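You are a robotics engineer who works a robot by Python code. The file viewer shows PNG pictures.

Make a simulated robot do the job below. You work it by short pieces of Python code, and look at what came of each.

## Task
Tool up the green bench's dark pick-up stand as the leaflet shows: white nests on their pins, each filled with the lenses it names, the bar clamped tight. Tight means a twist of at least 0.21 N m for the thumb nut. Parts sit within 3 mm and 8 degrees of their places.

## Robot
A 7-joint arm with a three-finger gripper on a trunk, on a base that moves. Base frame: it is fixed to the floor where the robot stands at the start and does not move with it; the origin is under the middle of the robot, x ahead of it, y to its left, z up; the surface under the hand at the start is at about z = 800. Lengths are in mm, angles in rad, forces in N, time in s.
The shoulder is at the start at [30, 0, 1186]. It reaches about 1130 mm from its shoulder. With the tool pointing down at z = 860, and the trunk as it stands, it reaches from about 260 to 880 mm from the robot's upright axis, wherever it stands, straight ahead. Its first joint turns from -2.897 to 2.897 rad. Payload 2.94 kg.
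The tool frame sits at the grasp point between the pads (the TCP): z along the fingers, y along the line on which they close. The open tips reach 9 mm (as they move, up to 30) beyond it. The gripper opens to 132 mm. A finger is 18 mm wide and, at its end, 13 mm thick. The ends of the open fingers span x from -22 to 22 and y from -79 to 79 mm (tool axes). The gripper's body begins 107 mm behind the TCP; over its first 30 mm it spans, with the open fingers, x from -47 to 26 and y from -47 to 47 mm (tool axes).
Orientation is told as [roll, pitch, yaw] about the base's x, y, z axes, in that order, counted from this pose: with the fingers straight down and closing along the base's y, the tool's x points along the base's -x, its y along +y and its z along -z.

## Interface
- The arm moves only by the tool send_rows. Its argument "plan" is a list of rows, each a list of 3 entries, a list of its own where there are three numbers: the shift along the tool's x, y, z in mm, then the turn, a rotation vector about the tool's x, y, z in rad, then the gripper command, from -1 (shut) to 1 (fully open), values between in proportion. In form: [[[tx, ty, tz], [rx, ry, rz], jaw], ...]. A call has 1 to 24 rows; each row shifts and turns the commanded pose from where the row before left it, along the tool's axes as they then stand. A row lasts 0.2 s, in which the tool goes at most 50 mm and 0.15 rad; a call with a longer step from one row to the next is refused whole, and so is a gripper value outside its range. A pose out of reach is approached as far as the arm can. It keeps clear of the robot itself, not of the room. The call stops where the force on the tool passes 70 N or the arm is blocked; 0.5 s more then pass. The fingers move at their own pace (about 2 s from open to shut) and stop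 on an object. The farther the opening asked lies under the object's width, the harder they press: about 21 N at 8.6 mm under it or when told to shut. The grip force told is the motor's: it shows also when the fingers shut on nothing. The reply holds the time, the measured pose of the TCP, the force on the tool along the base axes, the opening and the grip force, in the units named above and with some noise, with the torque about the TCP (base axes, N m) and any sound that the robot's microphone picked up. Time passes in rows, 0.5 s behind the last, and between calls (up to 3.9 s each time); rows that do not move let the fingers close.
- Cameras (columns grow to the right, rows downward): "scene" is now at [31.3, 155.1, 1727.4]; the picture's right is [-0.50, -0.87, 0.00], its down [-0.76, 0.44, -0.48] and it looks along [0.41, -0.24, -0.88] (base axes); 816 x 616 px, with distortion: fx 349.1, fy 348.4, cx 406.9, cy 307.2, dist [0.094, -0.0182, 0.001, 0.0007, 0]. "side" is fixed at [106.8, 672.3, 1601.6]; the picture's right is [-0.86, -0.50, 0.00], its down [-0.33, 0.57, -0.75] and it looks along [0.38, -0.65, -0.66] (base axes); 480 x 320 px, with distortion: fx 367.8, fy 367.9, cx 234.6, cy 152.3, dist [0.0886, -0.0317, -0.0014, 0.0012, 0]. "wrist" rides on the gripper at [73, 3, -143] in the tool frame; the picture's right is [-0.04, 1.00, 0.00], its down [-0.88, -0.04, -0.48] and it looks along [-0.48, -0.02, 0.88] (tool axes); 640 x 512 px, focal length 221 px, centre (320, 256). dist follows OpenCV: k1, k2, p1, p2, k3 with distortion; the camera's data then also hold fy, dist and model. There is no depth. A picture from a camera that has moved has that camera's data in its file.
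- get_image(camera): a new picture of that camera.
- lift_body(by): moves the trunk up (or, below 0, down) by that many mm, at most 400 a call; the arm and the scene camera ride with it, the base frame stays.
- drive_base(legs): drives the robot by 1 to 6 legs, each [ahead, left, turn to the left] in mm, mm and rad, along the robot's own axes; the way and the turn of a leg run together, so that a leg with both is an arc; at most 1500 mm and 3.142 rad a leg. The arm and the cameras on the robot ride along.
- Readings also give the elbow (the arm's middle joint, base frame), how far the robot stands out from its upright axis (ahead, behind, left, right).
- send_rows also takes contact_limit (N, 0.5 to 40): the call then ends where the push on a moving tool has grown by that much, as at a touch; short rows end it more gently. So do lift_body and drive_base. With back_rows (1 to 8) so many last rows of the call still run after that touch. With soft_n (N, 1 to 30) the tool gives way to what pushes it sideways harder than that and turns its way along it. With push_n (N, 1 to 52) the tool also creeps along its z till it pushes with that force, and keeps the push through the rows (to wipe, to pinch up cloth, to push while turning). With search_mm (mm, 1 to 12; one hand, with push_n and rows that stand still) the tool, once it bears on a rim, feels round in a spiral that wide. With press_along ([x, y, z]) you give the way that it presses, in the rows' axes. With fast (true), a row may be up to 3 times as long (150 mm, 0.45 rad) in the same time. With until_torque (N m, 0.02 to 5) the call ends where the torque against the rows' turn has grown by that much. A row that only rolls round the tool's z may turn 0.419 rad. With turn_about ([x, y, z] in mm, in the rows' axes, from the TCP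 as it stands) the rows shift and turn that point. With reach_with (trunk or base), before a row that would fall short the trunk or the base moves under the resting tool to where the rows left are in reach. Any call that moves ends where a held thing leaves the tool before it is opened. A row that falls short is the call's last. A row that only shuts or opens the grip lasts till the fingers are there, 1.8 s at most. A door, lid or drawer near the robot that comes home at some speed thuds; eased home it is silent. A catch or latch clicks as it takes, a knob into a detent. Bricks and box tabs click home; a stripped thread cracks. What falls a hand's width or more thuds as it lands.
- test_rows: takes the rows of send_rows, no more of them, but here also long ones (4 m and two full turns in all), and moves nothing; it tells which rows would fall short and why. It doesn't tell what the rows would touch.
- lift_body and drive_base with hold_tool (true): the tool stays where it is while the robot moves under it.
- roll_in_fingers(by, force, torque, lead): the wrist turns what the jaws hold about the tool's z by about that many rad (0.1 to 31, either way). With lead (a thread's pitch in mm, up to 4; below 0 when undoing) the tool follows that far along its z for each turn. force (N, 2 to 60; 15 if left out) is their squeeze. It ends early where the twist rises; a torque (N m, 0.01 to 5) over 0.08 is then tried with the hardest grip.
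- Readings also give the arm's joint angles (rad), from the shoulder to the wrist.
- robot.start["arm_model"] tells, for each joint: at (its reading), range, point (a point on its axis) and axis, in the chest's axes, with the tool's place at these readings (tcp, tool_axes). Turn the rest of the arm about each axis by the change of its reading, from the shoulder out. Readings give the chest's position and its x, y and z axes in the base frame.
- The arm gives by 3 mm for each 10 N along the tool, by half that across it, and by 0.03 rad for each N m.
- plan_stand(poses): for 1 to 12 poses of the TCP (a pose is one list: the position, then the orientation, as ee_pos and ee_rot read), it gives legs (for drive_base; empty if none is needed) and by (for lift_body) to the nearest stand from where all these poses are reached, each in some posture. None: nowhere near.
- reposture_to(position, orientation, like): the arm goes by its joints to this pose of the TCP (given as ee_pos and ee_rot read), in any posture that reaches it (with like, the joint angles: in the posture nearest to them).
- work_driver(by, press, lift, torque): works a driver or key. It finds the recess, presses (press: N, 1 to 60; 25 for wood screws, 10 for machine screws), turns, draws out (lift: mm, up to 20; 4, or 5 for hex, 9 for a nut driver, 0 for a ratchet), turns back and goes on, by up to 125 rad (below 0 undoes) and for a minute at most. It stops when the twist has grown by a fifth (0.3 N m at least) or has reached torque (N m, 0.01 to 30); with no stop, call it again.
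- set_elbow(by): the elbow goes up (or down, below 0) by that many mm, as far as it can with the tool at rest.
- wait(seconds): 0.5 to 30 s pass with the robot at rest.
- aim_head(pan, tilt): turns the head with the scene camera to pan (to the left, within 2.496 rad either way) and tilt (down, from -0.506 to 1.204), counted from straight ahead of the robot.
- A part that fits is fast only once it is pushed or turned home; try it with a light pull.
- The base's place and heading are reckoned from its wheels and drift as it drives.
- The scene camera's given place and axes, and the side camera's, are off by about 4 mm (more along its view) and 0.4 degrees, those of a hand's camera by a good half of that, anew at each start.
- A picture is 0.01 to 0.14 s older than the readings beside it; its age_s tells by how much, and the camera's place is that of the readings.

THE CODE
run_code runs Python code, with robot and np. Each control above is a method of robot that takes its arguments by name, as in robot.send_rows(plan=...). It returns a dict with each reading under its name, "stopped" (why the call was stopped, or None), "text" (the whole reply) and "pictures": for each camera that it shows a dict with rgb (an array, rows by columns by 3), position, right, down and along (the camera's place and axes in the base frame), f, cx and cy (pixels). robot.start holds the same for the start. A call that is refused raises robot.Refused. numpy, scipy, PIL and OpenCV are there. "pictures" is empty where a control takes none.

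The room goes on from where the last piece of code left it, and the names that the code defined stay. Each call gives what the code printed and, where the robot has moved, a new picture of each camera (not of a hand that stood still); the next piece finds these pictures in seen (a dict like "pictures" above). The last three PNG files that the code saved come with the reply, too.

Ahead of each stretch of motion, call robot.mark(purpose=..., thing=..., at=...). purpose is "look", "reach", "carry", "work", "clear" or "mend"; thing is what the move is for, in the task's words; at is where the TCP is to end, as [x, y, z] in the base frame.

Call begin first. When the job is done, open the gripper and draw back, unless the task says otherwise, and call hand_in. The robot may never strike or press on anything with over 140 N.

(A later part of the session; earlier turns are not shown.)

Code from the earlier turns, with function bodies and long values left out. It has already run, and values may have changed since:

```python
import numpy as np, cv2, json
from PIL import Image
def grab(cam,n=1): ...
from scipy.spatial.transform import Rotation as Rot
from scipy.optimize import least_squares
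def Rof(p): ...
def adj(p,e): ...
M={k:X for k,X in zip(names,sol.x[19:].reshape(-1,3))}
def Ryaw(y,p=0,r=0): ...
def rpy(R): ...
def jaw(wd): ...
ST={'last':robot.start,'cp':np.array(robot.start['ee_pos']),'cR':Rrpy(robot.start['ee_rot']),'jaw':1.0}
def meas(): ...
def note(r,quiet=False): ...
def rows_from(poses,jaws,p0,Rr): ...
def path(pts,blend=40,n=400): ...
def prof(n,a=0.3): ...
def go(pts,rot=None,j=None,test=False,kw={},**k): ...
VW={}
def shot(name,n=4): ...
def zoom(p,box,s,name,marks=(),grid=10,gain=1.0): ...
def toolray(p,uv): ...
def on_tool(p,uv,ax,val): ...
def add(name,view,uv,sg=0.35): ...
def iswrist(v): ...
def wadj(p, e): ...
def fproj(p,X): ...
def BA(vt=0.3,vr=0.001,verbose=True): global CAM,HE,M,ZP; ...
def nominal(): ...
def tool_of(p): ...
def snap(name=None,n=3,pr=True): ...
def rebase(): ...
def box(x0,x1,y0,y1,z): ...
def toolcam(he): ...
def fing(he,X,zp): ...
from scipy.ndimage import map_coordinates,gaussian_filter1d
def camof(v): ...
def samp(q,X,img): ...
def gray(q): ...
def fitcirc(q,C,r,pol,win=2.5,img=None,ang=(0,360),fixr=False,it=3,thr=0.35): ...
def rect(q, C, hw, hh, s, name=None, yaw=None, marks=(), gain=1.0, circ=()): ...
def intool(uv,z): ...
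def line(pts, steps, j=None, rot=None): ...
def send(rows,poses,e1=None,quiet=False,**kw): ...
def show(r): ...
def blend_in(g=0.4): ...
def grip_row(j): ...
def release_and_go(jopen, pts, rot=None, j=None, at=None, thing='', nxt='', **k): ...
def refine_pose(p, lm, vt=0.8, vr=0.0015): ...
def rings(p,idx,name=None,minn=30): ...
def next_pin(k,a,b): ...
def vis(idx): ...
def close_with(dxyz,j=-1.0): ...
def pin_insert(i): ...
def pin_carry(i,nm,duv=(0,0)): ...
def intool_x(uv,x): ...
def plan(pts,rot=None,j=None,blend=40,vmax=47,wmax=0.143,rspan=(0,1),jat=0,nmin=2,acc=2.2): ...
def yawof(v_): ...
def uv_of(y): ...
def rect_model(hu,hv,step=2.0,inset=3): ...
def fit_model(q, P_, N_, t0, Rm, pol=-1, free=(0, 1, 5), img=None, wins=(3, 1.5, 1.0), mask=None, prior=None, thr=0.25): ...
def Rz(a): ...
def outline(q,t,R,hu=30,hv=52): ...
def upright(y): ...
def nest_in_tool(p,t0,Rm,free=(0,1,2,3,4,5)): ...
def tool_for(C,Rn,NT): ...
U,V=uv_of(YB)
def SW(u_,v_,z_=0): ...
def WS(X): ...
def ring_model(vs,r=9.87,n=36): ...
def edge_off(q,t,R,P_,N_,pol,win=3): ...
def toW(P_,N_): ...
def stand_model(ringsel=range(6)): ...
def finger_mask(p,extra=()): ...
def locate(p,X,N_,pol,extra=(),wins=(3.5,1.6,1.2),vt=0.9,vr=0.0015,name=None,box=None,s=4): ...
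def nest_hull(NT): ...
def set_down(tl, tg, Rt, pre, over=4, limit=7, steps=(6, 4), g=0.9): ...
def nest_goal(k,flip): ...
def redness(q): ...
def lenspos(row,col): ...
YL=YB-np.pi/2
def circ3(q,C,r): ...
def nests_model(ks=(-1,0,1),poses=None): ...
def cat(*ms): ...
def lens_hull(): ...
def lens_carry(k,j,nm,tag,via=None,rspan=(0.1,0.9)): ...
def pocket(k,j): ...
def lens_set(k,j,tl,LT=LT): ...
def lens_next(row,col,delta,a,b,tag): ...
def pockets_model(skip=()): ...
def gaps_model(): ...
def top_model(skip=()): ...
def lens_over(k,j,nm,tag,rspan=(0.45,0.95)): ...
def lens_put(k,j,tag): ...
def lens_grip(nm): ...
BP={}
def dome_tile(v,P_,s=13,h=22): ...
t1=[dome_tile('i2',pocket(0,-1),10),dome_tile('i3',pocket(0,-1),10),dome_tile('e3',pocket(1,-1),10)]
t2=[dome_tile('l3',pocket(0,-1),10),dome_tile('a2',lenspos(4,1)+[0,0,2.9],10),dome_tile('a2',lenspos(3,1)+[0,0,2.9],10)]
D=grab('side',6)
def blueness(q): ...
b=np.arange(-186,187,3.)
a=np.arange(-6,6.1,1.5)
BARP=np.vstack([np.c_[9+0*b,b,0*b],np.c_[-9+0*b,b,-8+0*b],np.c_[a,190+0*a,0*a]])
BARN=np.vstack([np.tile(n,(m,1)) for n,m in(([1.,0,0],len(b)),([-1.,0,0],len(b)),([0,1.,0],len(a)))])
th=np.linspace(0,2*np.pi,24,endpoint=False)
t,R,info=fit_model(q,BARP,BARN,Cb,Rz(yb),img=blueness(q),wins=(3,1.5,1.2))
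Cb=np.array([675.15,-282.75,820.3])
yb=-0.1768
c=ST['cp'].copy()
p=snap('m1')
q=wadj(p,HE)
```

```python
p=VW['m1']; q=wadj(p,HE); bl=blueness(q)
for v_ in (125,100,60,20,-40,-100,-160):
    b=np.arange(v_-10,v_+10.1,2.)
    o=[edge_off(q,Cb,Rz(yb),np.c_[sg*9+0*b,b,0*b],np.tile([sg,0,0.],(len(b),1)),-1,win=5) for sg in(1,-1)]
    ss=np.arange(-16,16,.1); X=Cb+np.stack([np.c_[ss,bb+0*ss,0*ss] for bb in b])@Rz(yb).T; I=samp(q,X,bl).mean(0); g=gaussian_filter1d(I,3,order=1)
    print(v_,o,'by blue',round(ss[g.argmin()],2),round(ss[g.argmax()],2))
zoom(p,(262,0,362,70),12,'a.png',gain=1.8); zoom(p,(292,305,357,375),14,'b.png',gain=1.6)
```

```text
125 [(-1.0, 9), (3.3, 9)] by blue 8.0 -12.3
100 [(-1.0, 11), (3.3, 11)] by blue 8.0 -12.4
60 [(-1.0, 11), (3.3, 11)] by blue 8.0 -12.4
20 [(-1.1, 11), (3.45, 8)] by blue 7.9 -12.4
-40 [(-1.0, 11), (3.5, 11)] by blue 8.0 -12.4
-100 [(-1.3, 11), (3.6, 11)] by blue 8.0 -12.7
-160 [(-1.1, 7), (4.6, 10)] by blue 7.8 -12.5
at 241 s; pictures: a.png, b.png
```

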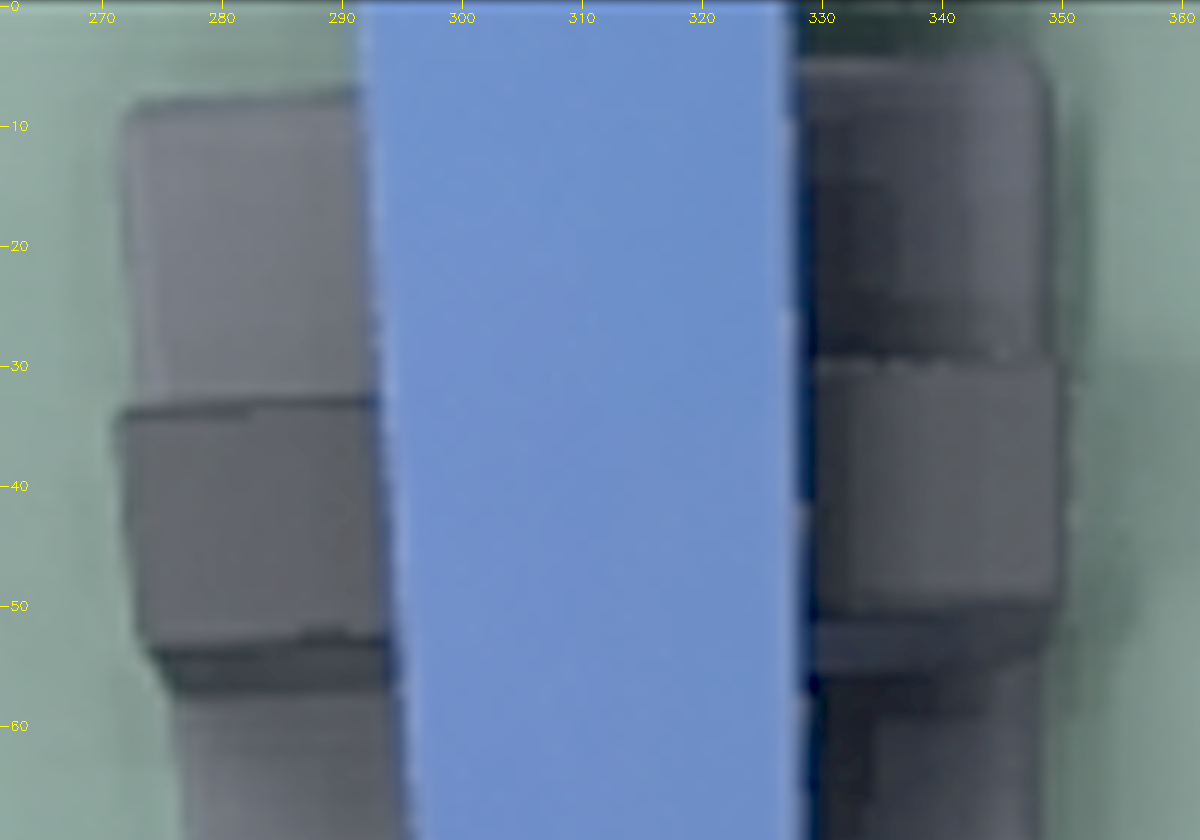

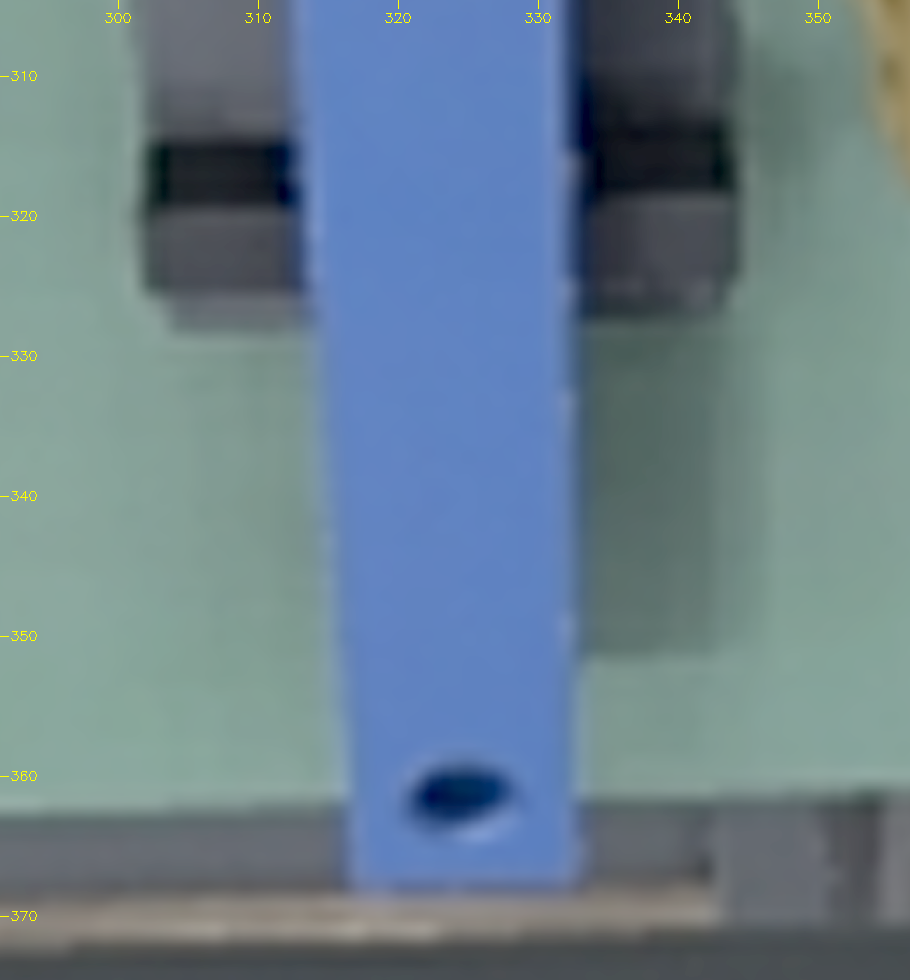

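```python
def bar_pose(p,pts,t0,edges=None):
    q=wadj(p,HE); Xm=np.array([a[0] for a in pts],float); uv=np.array([a[1] for a in pts]); isr=np.array([a[0][2]<0 for a in pts])
    def res(x):
        q2=adj(q,np.r_[0,0,0,x[4:7]]); X=Xm.copy(); X[isr,0]=X[isr,0]*x[8]+x[7]
        return np.r_[((fproj(q2,X@Rz(x[3]).T+x[:3])-uv)/0.3).ravel(),x[4:7]/0.0015,x[7]/0.5,(x[8]-1)/0.02,(x[2]-t0[2])/1.2]
    so=least_squares(res,np.r_[t0,yb,0,0,0,0,1],x_scale=[1,1,1,.01,.002,.002,.002,1,.01]); x=so.x
    sd=np.sqrt(np.diag(np.linalg.inv(so.jac.T@so.jac)))
    print('bar',x[:3],round(x[3],4),'cam rot',x[4:7]*1000,'rack',x[7:],'res',(so.fun[:2*len(pts)]*.3).round(1),'sd',sd[:3])
    q2=adj(q,np.r_[0,0,0,x[4:7]]); tc=toolcam(HE); R=Rof(q2).T@Rof(tc); t=q2['position']-R@tc['position']
    return x[:3],x[3],(t,R)
pts=[((-24,125,-8),(271.3,33.8)),((24,125,-8),(350.3,29.6)),((-24,115,-8),(273.2,53.7)),((24,115,-8),(349.8,49.6)),
 ((-24,-115,-8),(301.8,319.5)),((24,-115,-8),(344.3,318.1)),((-24,-125,-8),(302,325.5)),((24,-125,-8),(344.3,324.7)),
 ((-10,-190,0),(316.6,368.2)),((10,-190,0),(333,367.9)),((0,-178,0),(324.6,361.8))]
Cb2,yb2,tl=bar_pose(VW['m1'],pts,Cb)
print('bar in tool',tl[1].T@(Cb2-tl[0]),'yaw diff',rpy(tl[1])[2]+np.pi/2-yb2)
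```

```text
bar [ 672.73 -282.88  820.31] -0.1767 cam rot [ 2.03 -0.1   0.  ] rack [0.11 1.02] res [-0.1 -0.7 -0.1 -0.6  0.3  0.6 -0.1  0.8 -0.4  0.2  0.2  0.2  0.1  0.6  0.1  0.1  0.3 -0.3 -0.3 -0.5 -0.  -0.3] sd [0.36 0.34 0.26]
bar in tool [ 0.69 -0.84 38.41] yaw diff 0.003496405058858537
at 241 s; pictures: none, as the robot has not moved
```

```python
ST['cp']=tl[0].copy(); tg=np.r_[Cb2[:2],Cb2[2]+24.0]
Rc=Rz(-0.003)@ST['cR']
rows,poses=line([tg],[5],rot=rpy(Rc)); send(rows,poses)
p=snap('m2')
zoom(p,(255,0,365,70),11,'a.png',gain=1.8); zoom(p,(292,310,357,380),14,'b.png',gain=1.6)
```

```text
t 242.6 pos [672.1, -281.9, 844.3] rot [0.002, 0.003, -1.751] F [0.2, 0.3, 0.1] T [-0.01, 0.02, -0.02] w 34.8 ff 0.1 
tool [ 672.93 -280.89  844.06] rpy mrad [    0.13     1.62 -1752.78] | aim off [ 0.2   2.   -0.25] [-2.71  1.62 -3.18]
at 243 s; pictures: scene, wrist, side, a.png, b.png
```

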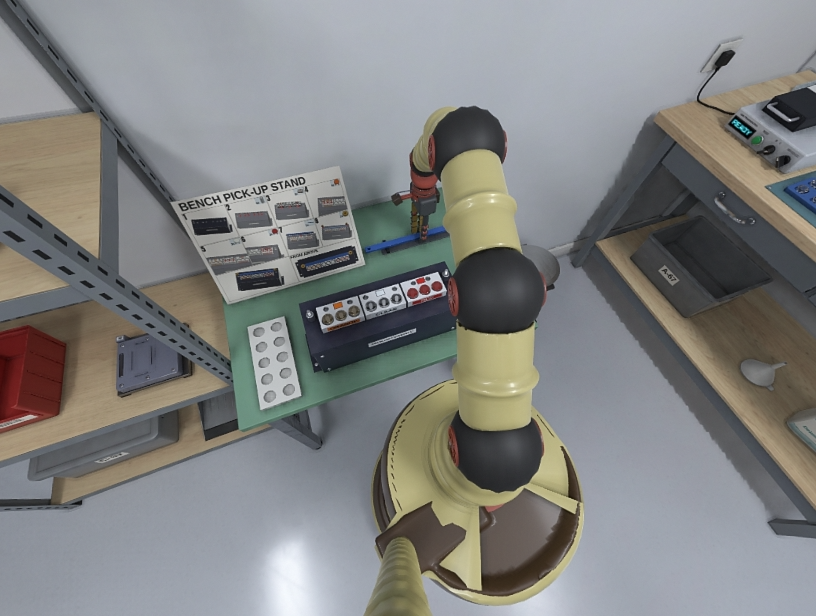

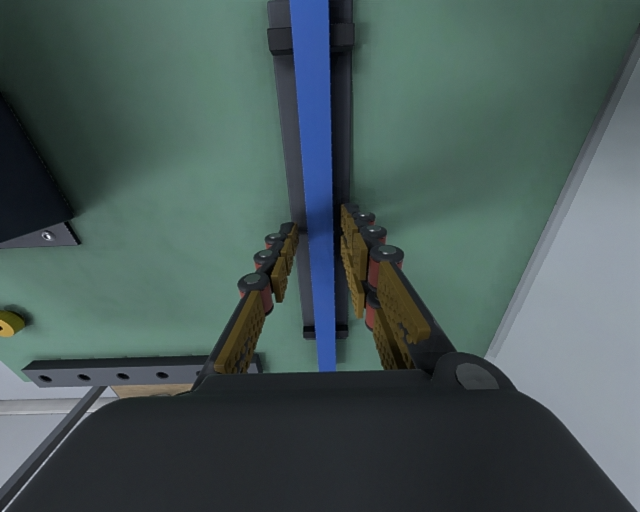

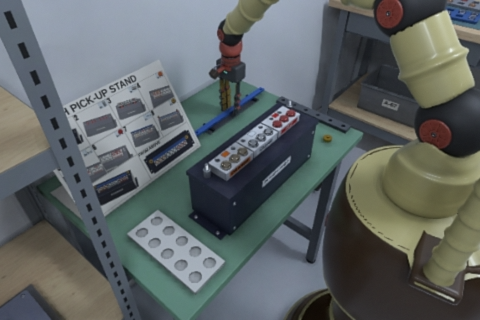

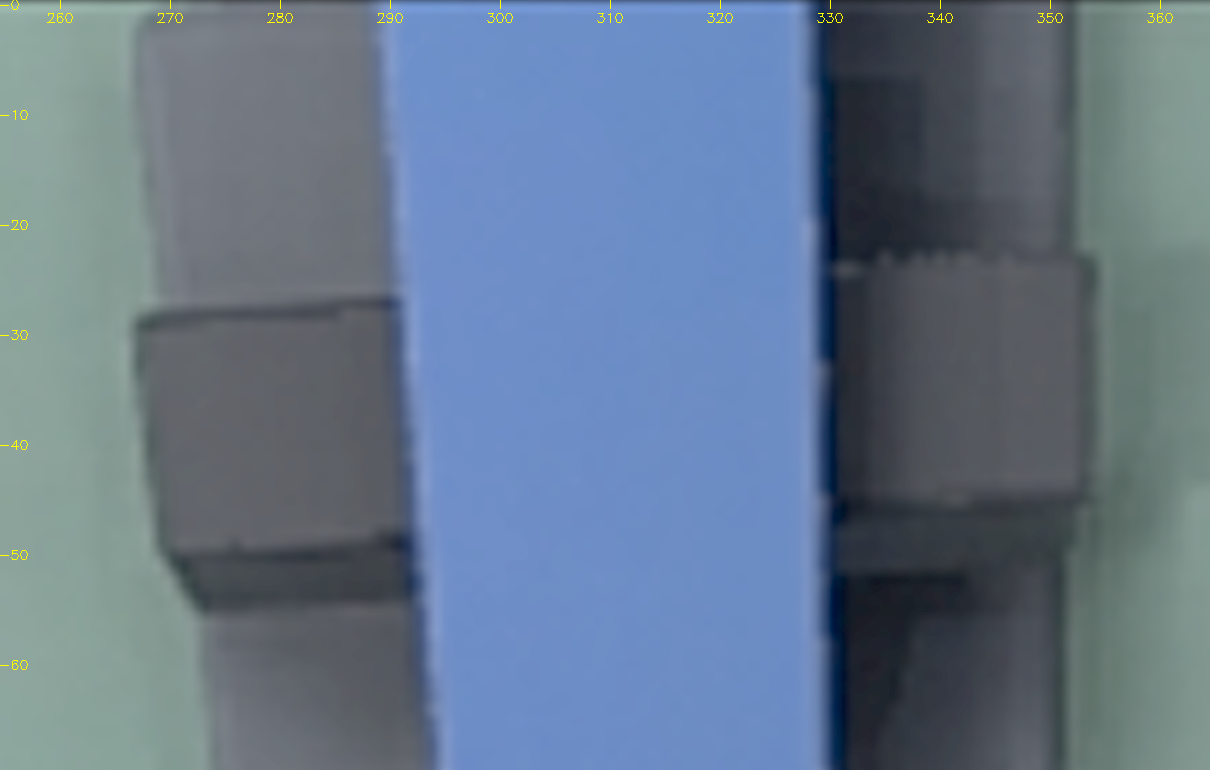

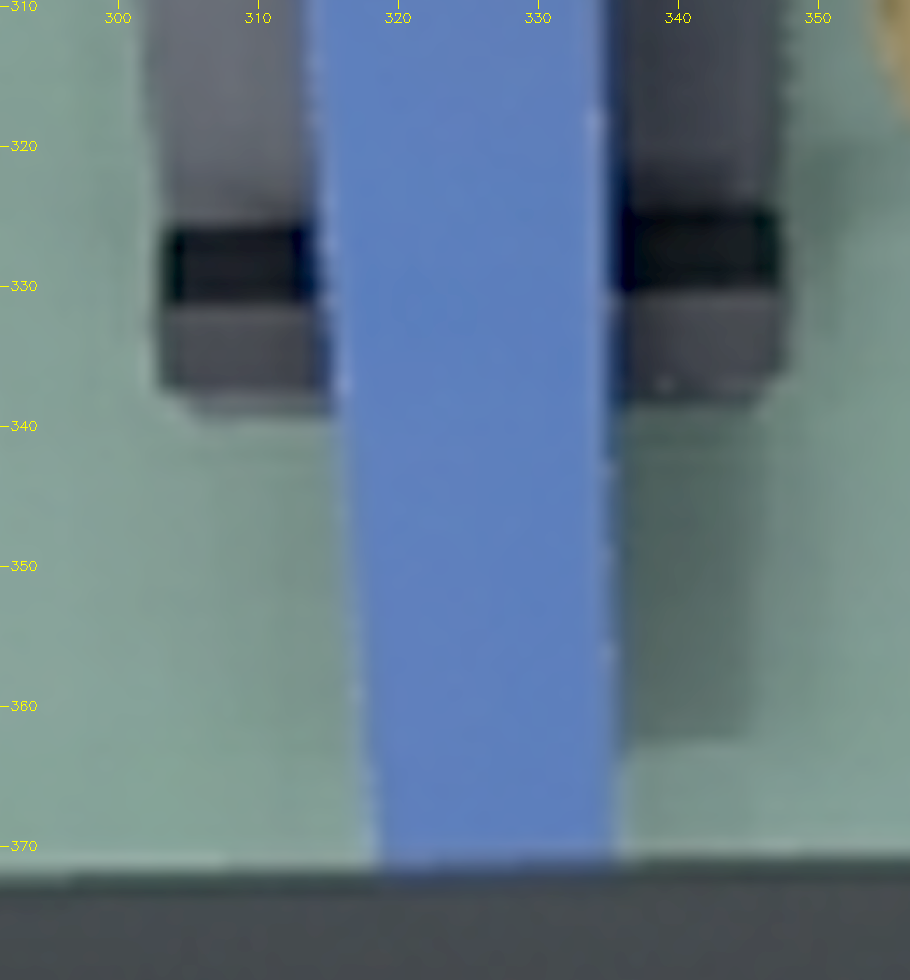

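```python
pts=[((-24,125,-8),(266.8,28.2)),((24,125,-8),(354,22.8)),((-24,115,-8),(269.3,50.2)),((24,115,-8),(353.2,45)),((-24,-115,-8),(302.8,331.5)),((24,-115,-8),(347.8,330)),((-24,-125,-8),(303,337.6)),((24,-125,-8),(347.8,336.6))]
print(Cb2,yb2,yb)
Cb3,yb3,tl3=bar_pose(VW['m2'],pts,Cb2)
print(tl3[0],rpy(tl3[1]))
print('bar in tool',tl3[1].T@(Cb3-tl3[0]), 'yaw diff',yb3-np.pi/2-rpy(tl3[1])[2])
Image.fromarray(cv2.resize(VW['m2']['rgb'],None,fx=2,fy=2,interpolation=cv2.INTER_CUBIC)).save('a.png')
ps=grab('scene',2); Image.fromarray(ps['rgb']).save('b.png')
pd=grab('side',2); Image.fromarray(cv2.resize(pd['rgb'],None,fx=2,fy=2,interpolation=cv2.INTER_CUBIC)).save('c.png')
print([k for k in VW])
```

```text
[ 672.73 -282.88  820.31] -0.17668268682189572 -0.1768
bar [ 673.13 -282.11  820.73] -0.1774 cam rot [ 0.8  -0.21  0.  ] rack [-0.    1.02] res [-0.  -0.5 -0.2 -0.8  0.2  0.8  0.1  0.7 -0.4 -0.1  0.1 -0.1  0.2  0.2 -0.  -0.2] sd [0.57 0.34 0.25]
[ 672.96 -280.78  844.  ] [ 0.    0.   -1.75]
bar in tool [-1.33  0.41 23.27] yaw diff 0.004542373527566923
['p1', 'w0', 'S0', 'D0', 'p1b', 'p1c', 'h6a', 'h6b', 'p2', 'h5a', 'p3', 'h4a', 'p4', 'h3a', 'p5', 'h2a', 'p6', 'h1a', 'h1b', 'r1', 'r2', 'r3', 'r4', 'c1', 'c2', 'c3', 'c4', 'o1', 'o2', 'o3', 'o4', 'a1', 'a2', 'a3', 'a4', 'a5', 'b1', 'b2', 'b3', 'e1', 'e2', 'e3', 'f1', 'f2', 'f3', 'g1', 'g2', 'g3', 'i1', 'i2', 'i3', 'j1', 'j2', 'j3', 'k1', 'k2', 'k3', 'l1', 'l2', 'l3', 'm1', 'm2']
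at 243 s; pictures: a.png, b.png, c.png
```

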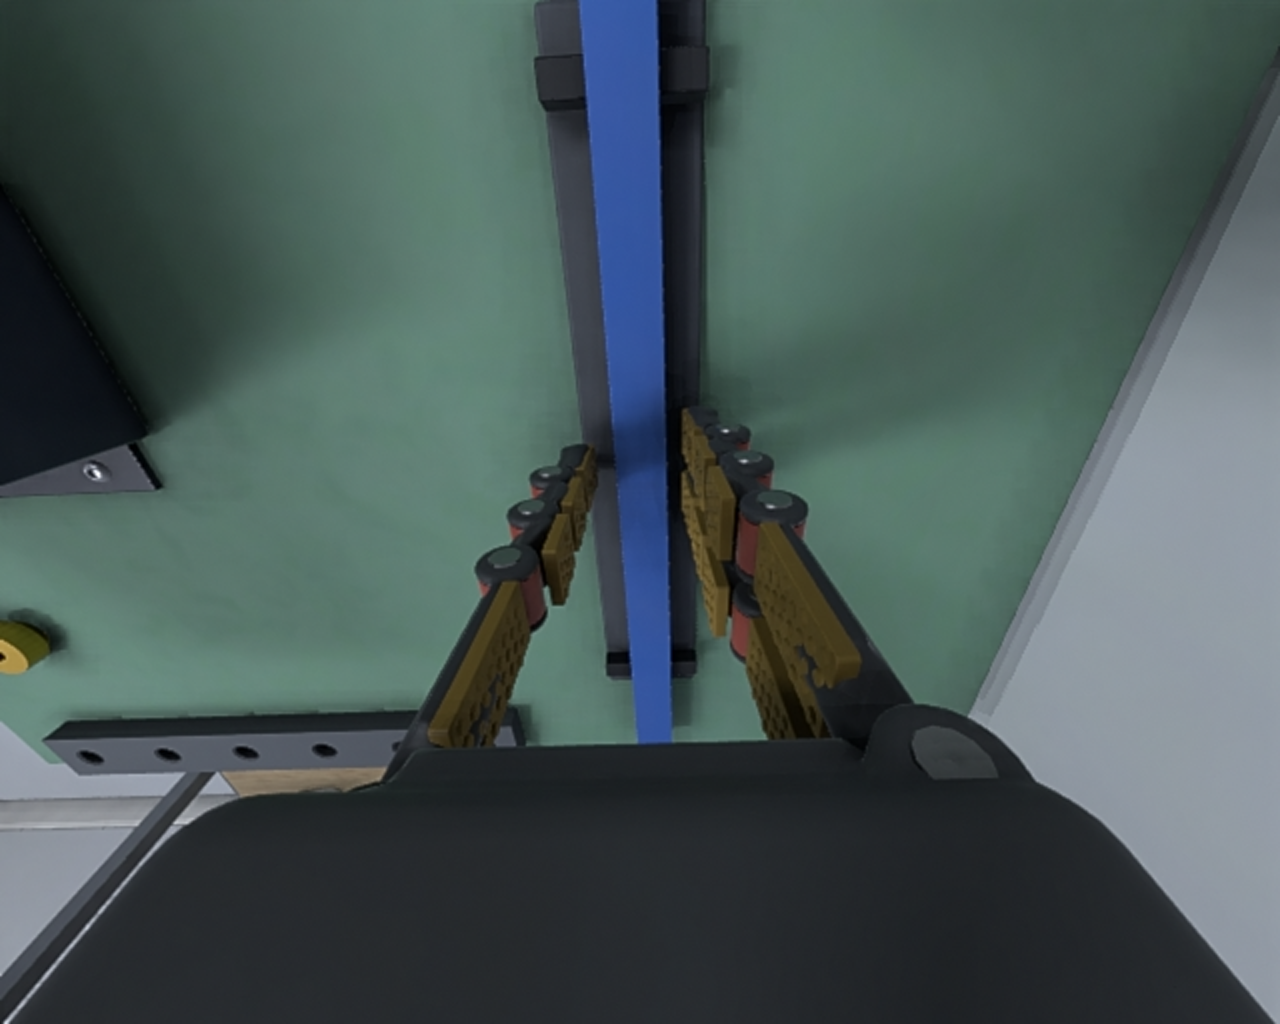

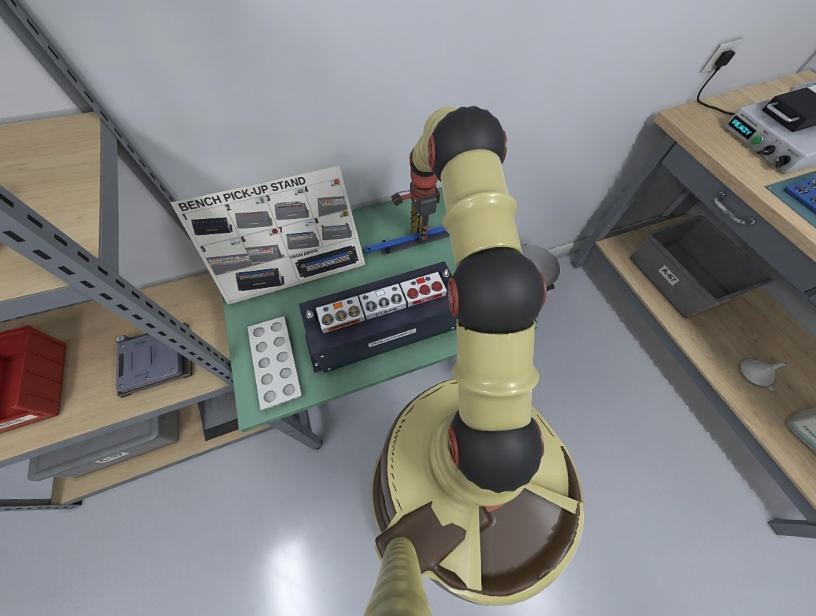

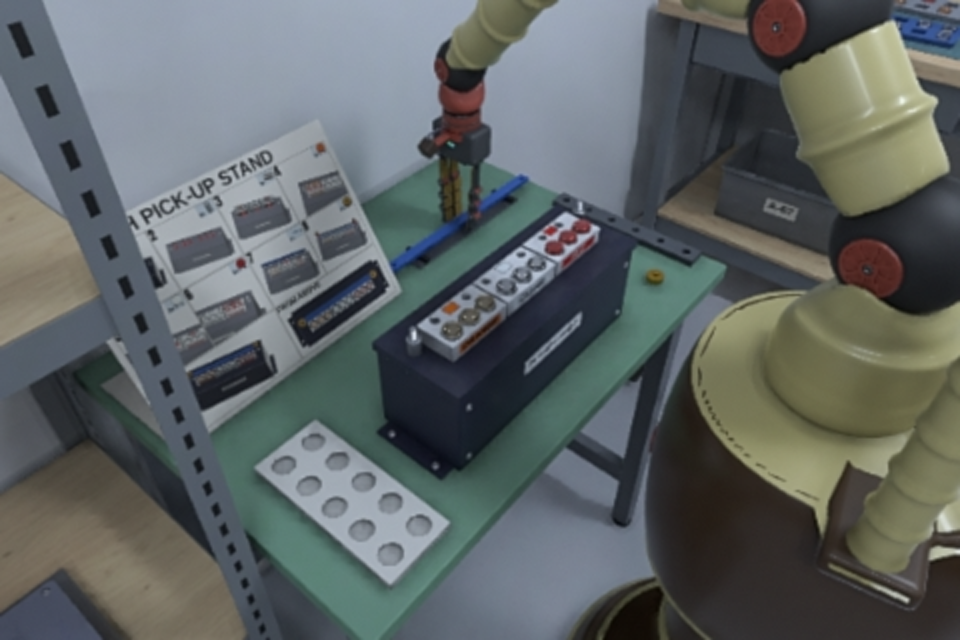

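```python
robot.mark(purpose='reach',thing='bar',at=[float(a) for a in ST['cp']])
r=close_with([0,0,0],-1)
p=snap('m3')
Image.fromarray(cv2.resize(p['rgb'],None,fx=2,fy=2,interpolation=cv2.INTER_CUBIC)).save('a.png')
```

```text
t 243.7 pos [672.2, -282.3, 844.4] rot [0.0, 0.003, -1.751] F [0.8, 0.4, 0.4] T [0.05, -0.01, 0.02] w 20.1 ff 20.9 
   > mean force: [0.07, 0.05, 0.09]
tool [ 673.01 -281.26  844.11] rpy mrad [   -0.9      2.49 -1752.6 ] | aim off [ 0.28  1.63 -0.21] [-3.74  2.49 -3.01]
at 244 s; pictures: scene, wrist, side, a.png
```

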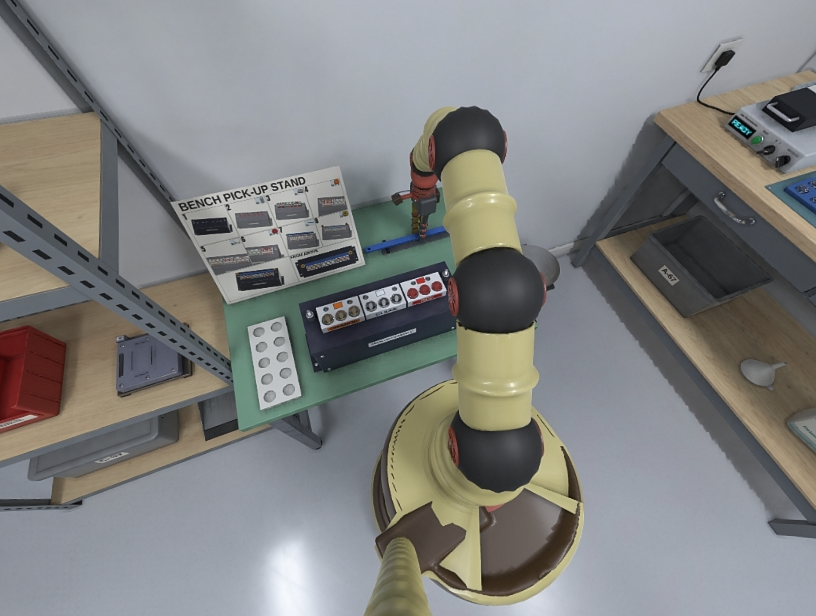

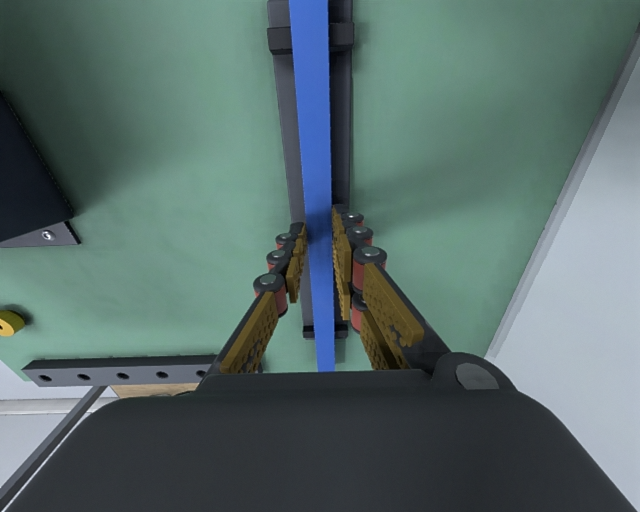

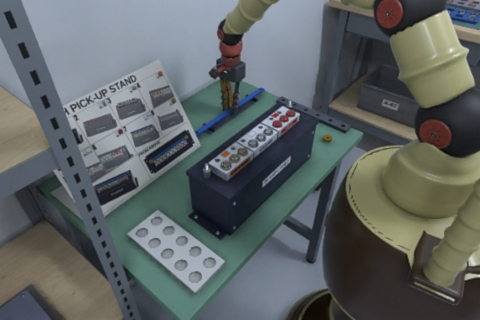

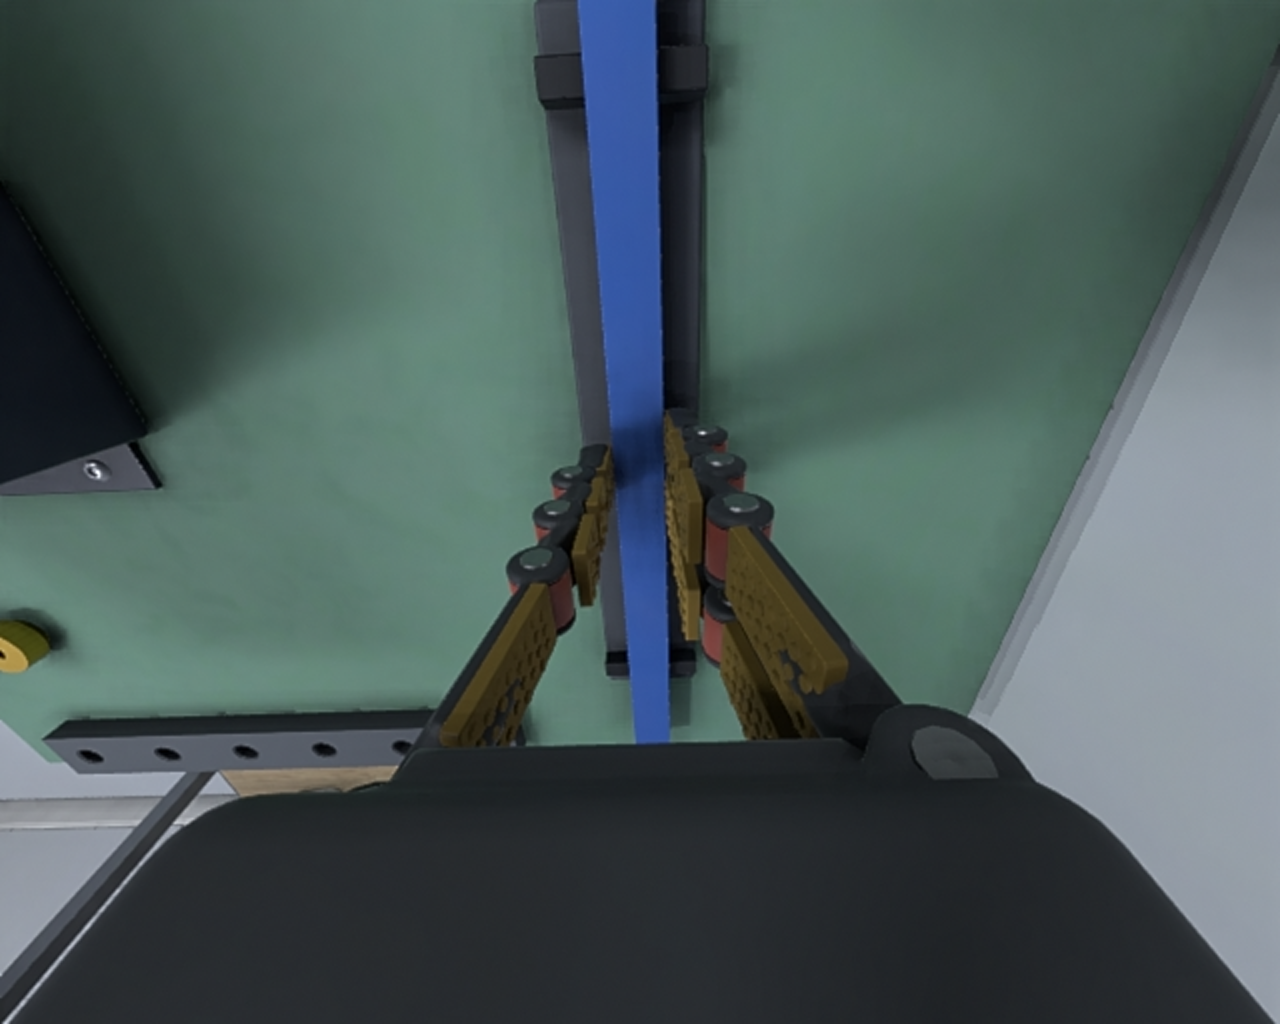

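```python
def bar_in_hand(p,z0=23.3,pr=True):
    tc=dict(toolcam(HE)); img=blueness(p)
    xs=np.r_[np.arange(-135,-50,4.),np.arange(30,138,4.)]; out=[]
    for sgn in (-1,1):
        ss=np.arange(-3,3.01,0.05); X=np.stack(np.broadcast_arrays(xs[:,None],sgn*(10+ss[None,:]),z0),-1)
        I=samp(tc,X,img); 
        lo=I[:,-12:].mean(1); hi=I[:,:12].mean(1); g=-gaussian_filter1d(I,5,axis=1,order=1,mode='nearest'); i=g.argmax(1)
        ok=(hi-lo>25)&(i>2)&(i<len(ss)-3)
        out.append((xs[ok],sgn*(10+ss[i][ok])))
    (xa,ya),(xb,yb_)=out
    A=np.r_[np.c_[np.ones(len(xa)),xa,-np.ones(len(xa)),-xa],np.c_[np.ones(len(xb)),xb,np.ones(len(xb)),xb]]; y=np.r_[ya,yb_]
    so=least_squares(lambda x:A@x-y,[0,0,10,0],loss='cauchy',f_scale=0.15); x=so.x
    if pr: print('bar in hand: y0 %.2f slope %.2f mrad, halfwidth %.2f, taper %.2f mrad, n %d/%d, med %.2f'%(x[0],x[1]*1000,x[2],x[3]*1000,len(xa),len(xb),np.median(abs(so.fun))))
    return x
bar_in_hand(VW['m2']); bh0=bar_in_hand(VW['m3'])
# shift of the view between m2 and m3
a=gray(VW['m2']).astype(np.float32); b=gray(VW['m3']).astype(np.float32)
for (x0,y0,x1,y1) in [(255,10,290,70),(335,10,365,70),(10,210,90,255),(15,350,120,390)]:
    w=np.eye(2,3,dtype=np.float32); cc,w=cv2.findTransformECC(a[y0:y1,x0:x1],b[y0:y1,x0:x1],w,cv2.MOTION_TRANSLATION); print((x0,y0),w[:,2])
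# clearance to leaflet
c0=ST['cp'].copy(); H=SW(0,0,0)
print('start in stand coords',WS(c0),'leaflet corners',WS(M['leafBR']),WS(M['leafTR']))
```

```text
bar in hand: y0 0.35 slope -4.44 mrad, halfwidth 10.22, taper -0.58 mrad, n 49/49, med 0.07
bar in hand: y0 -0.42 slope -1.50 mrad, halfwidth 10.20, taper -0.60 mrad, n 49/49, med 0.06
(255, 10) [-0.05 -0.49]
(335, 10) [-0.18 -0.64]
(10, 210) [-0.03 -0.62]
(15, 350) [ 0.02 -0.46]
start in stand coords [ 259.13 -215.48 -105.43] leaflet corners [ 215.75   -8.33 -141.82] [367.81  -6.19 113.81]
at 244 s; pictures: none, as the robot has not moved
```

```python
BT=np.array([-0.95,-0.42,23.3])
Rt=Ryaw(YL-0.0015)
hov=SW(0,0,82.3-23.3)-Rt@BT
print(hov)
robot.mark(purpose='carry',thing='bar',at=[float(a) for a in hov-[0,0,22]])
c0=ST['cp'].copy()
w1=c0-3*V+np.array([0,0,0]); w1[2]=1045
w2=hov+25*U-20*V; w2[2]=1047
r=go([w1,w2,hov],upright(YL-0.0015),blend=50,vmax=42,acc=3)
p=snap('m4')
bh=bar_in_hand(p)
Image.fromarray(cv2.resize(p['rgb'],None,fx=2,fy=2,interpolation=cv2.INTER_CUBIC)).save('a.png')
```

```text
[ 456.16  -24.28 1032.05]
t 248.1 pos [458.1, -23.9, 1034.2] rot [0.0, 0.001, -1.751] F [0.3, -0.7, -1.8] T [-0.05, -0.01, -0.01] w 20.1 ff 20.7 
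tool [ 456.86  -22.27 1033.65] rpy mrad [   -0.05     1.89 -1753.48] | aim off [0.7  2.01 1.61] [-2.9   1.89 -5.19]
bar in hand: y0 -0.31 slope -1.30 mrad, halfwidth 10.04, taper -0.27 mrad, n 49/49, med 0.07
at 248 s; pictures: scene, wrist, side, a.png
```

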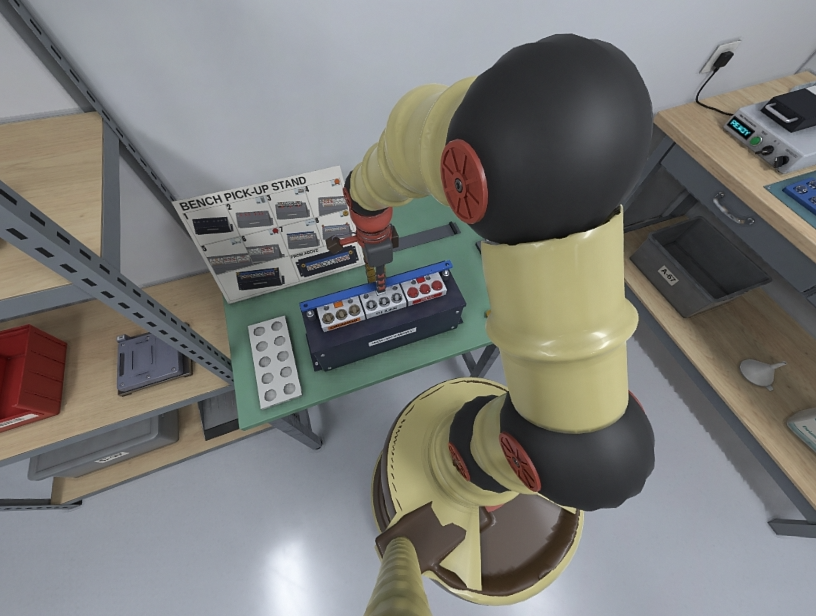

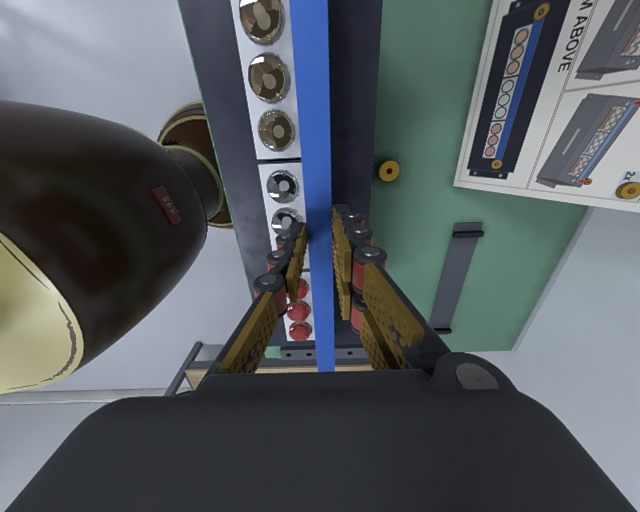

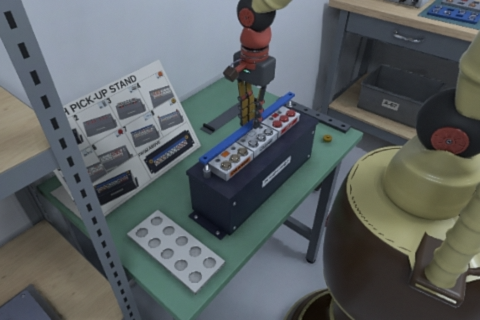

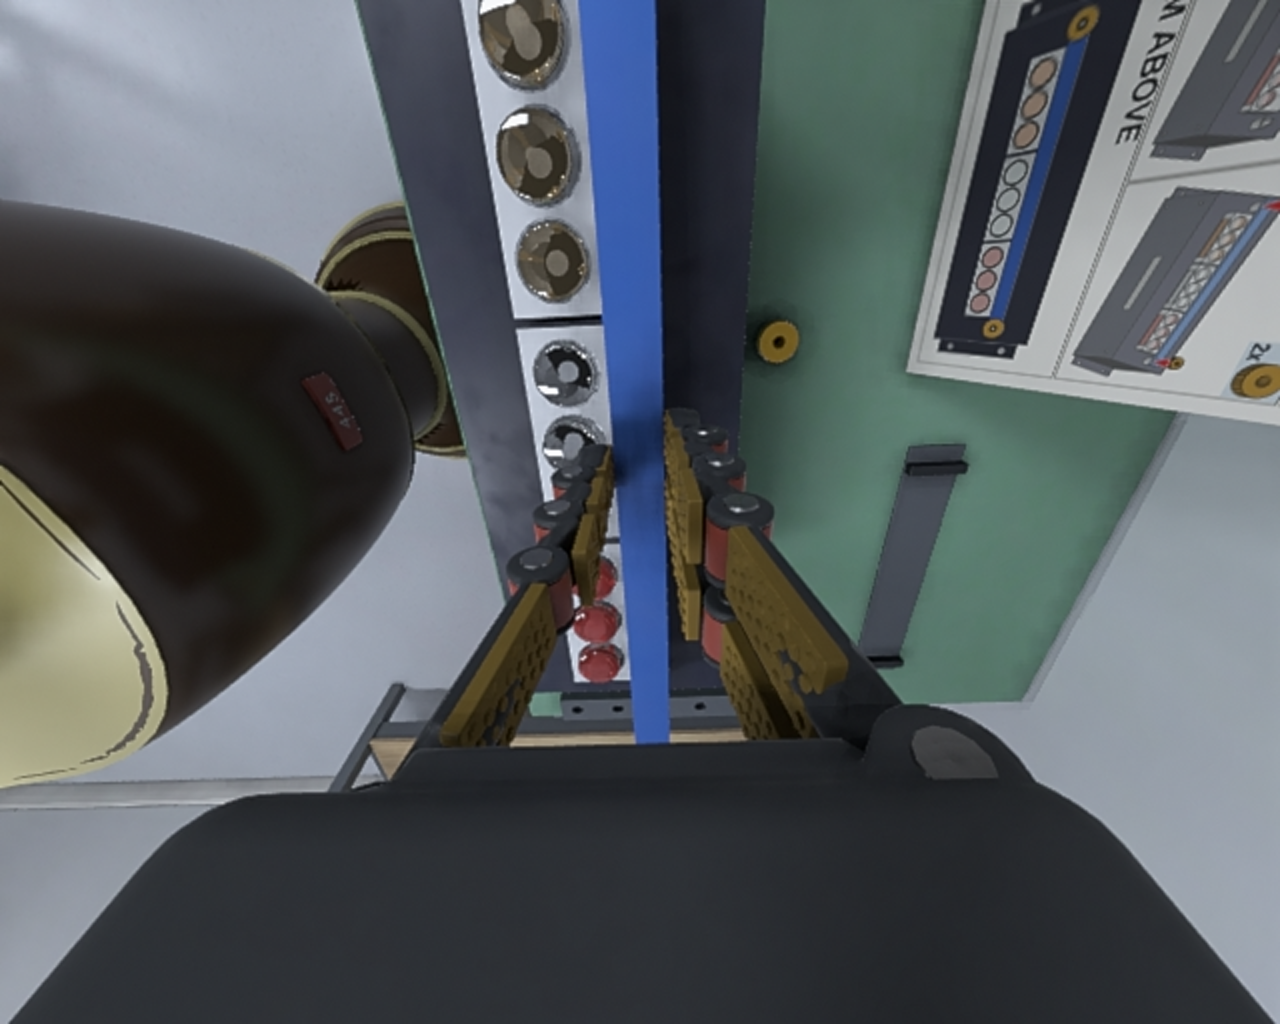

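```python
barh=np.array([[x,y,z] for x in (-190,135) for y in (-11,11) for z in (23,31.5)],float)
```

```text
at 248 s; pictures: none, as the robot has not moved
```

```python
bhull=fproj(toolcam(HE),np.array([[x,y,23.3] for x in (-190,150) for y in (-10.5,10.5)],float))
p=VW['m4']
q4,tl=locate(p,*top_model(),extra=[bhull],wins=(2.5,1.6,1.2),name='a.png',box=(160,0,420,370),s=3)
def bar_state(tl,bh):
    t,R=tl
    for nm,x in (('L',178),('R',-178)):
        P_=t+R@np.array([BT[0]+x,bh[0]+bh[1]*x,BT[2]+8]); print(nm,'hole bottom in stand coords',WS(P_)-[0,x,0])
bar_state(tl,bh)
ps=grab('scene',6); pd=grab('side',6); VW['S_m4']=ps; VW['D_m4']=pd
a=zoom(ps,(290,292,330,328),14,None,grid=10); b=zoom(ps,(425,252,465,288),14,None,grid=10); Image.fromarray(np.hstack([a,b])).save('b.png')
a=zoom(pd,(190,145,230,181),14,None,grid=10); b=zoom(pd,(268,85,308,121),14,None,grid=10); Image.fromarray(np.hstack([a,b])).save('c.png')
```

```text
located: n 136 of 148 med 0.13 cam corr [ 0.43 -1.28 -0.47] [-0.32 -0.73  0.95] tool [ 457.46  -23.61 1033.19] [    0.72     1.71 -1752.53] minus aim [1.29 0.67 1.14]
L hole bottom in stand coords [ 1.9   0.94 52.44]
R hole bottom in stand coords [ 0.68  0.94 51.84]
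at 248 s; pictures: a.png, b.png, c.png
```

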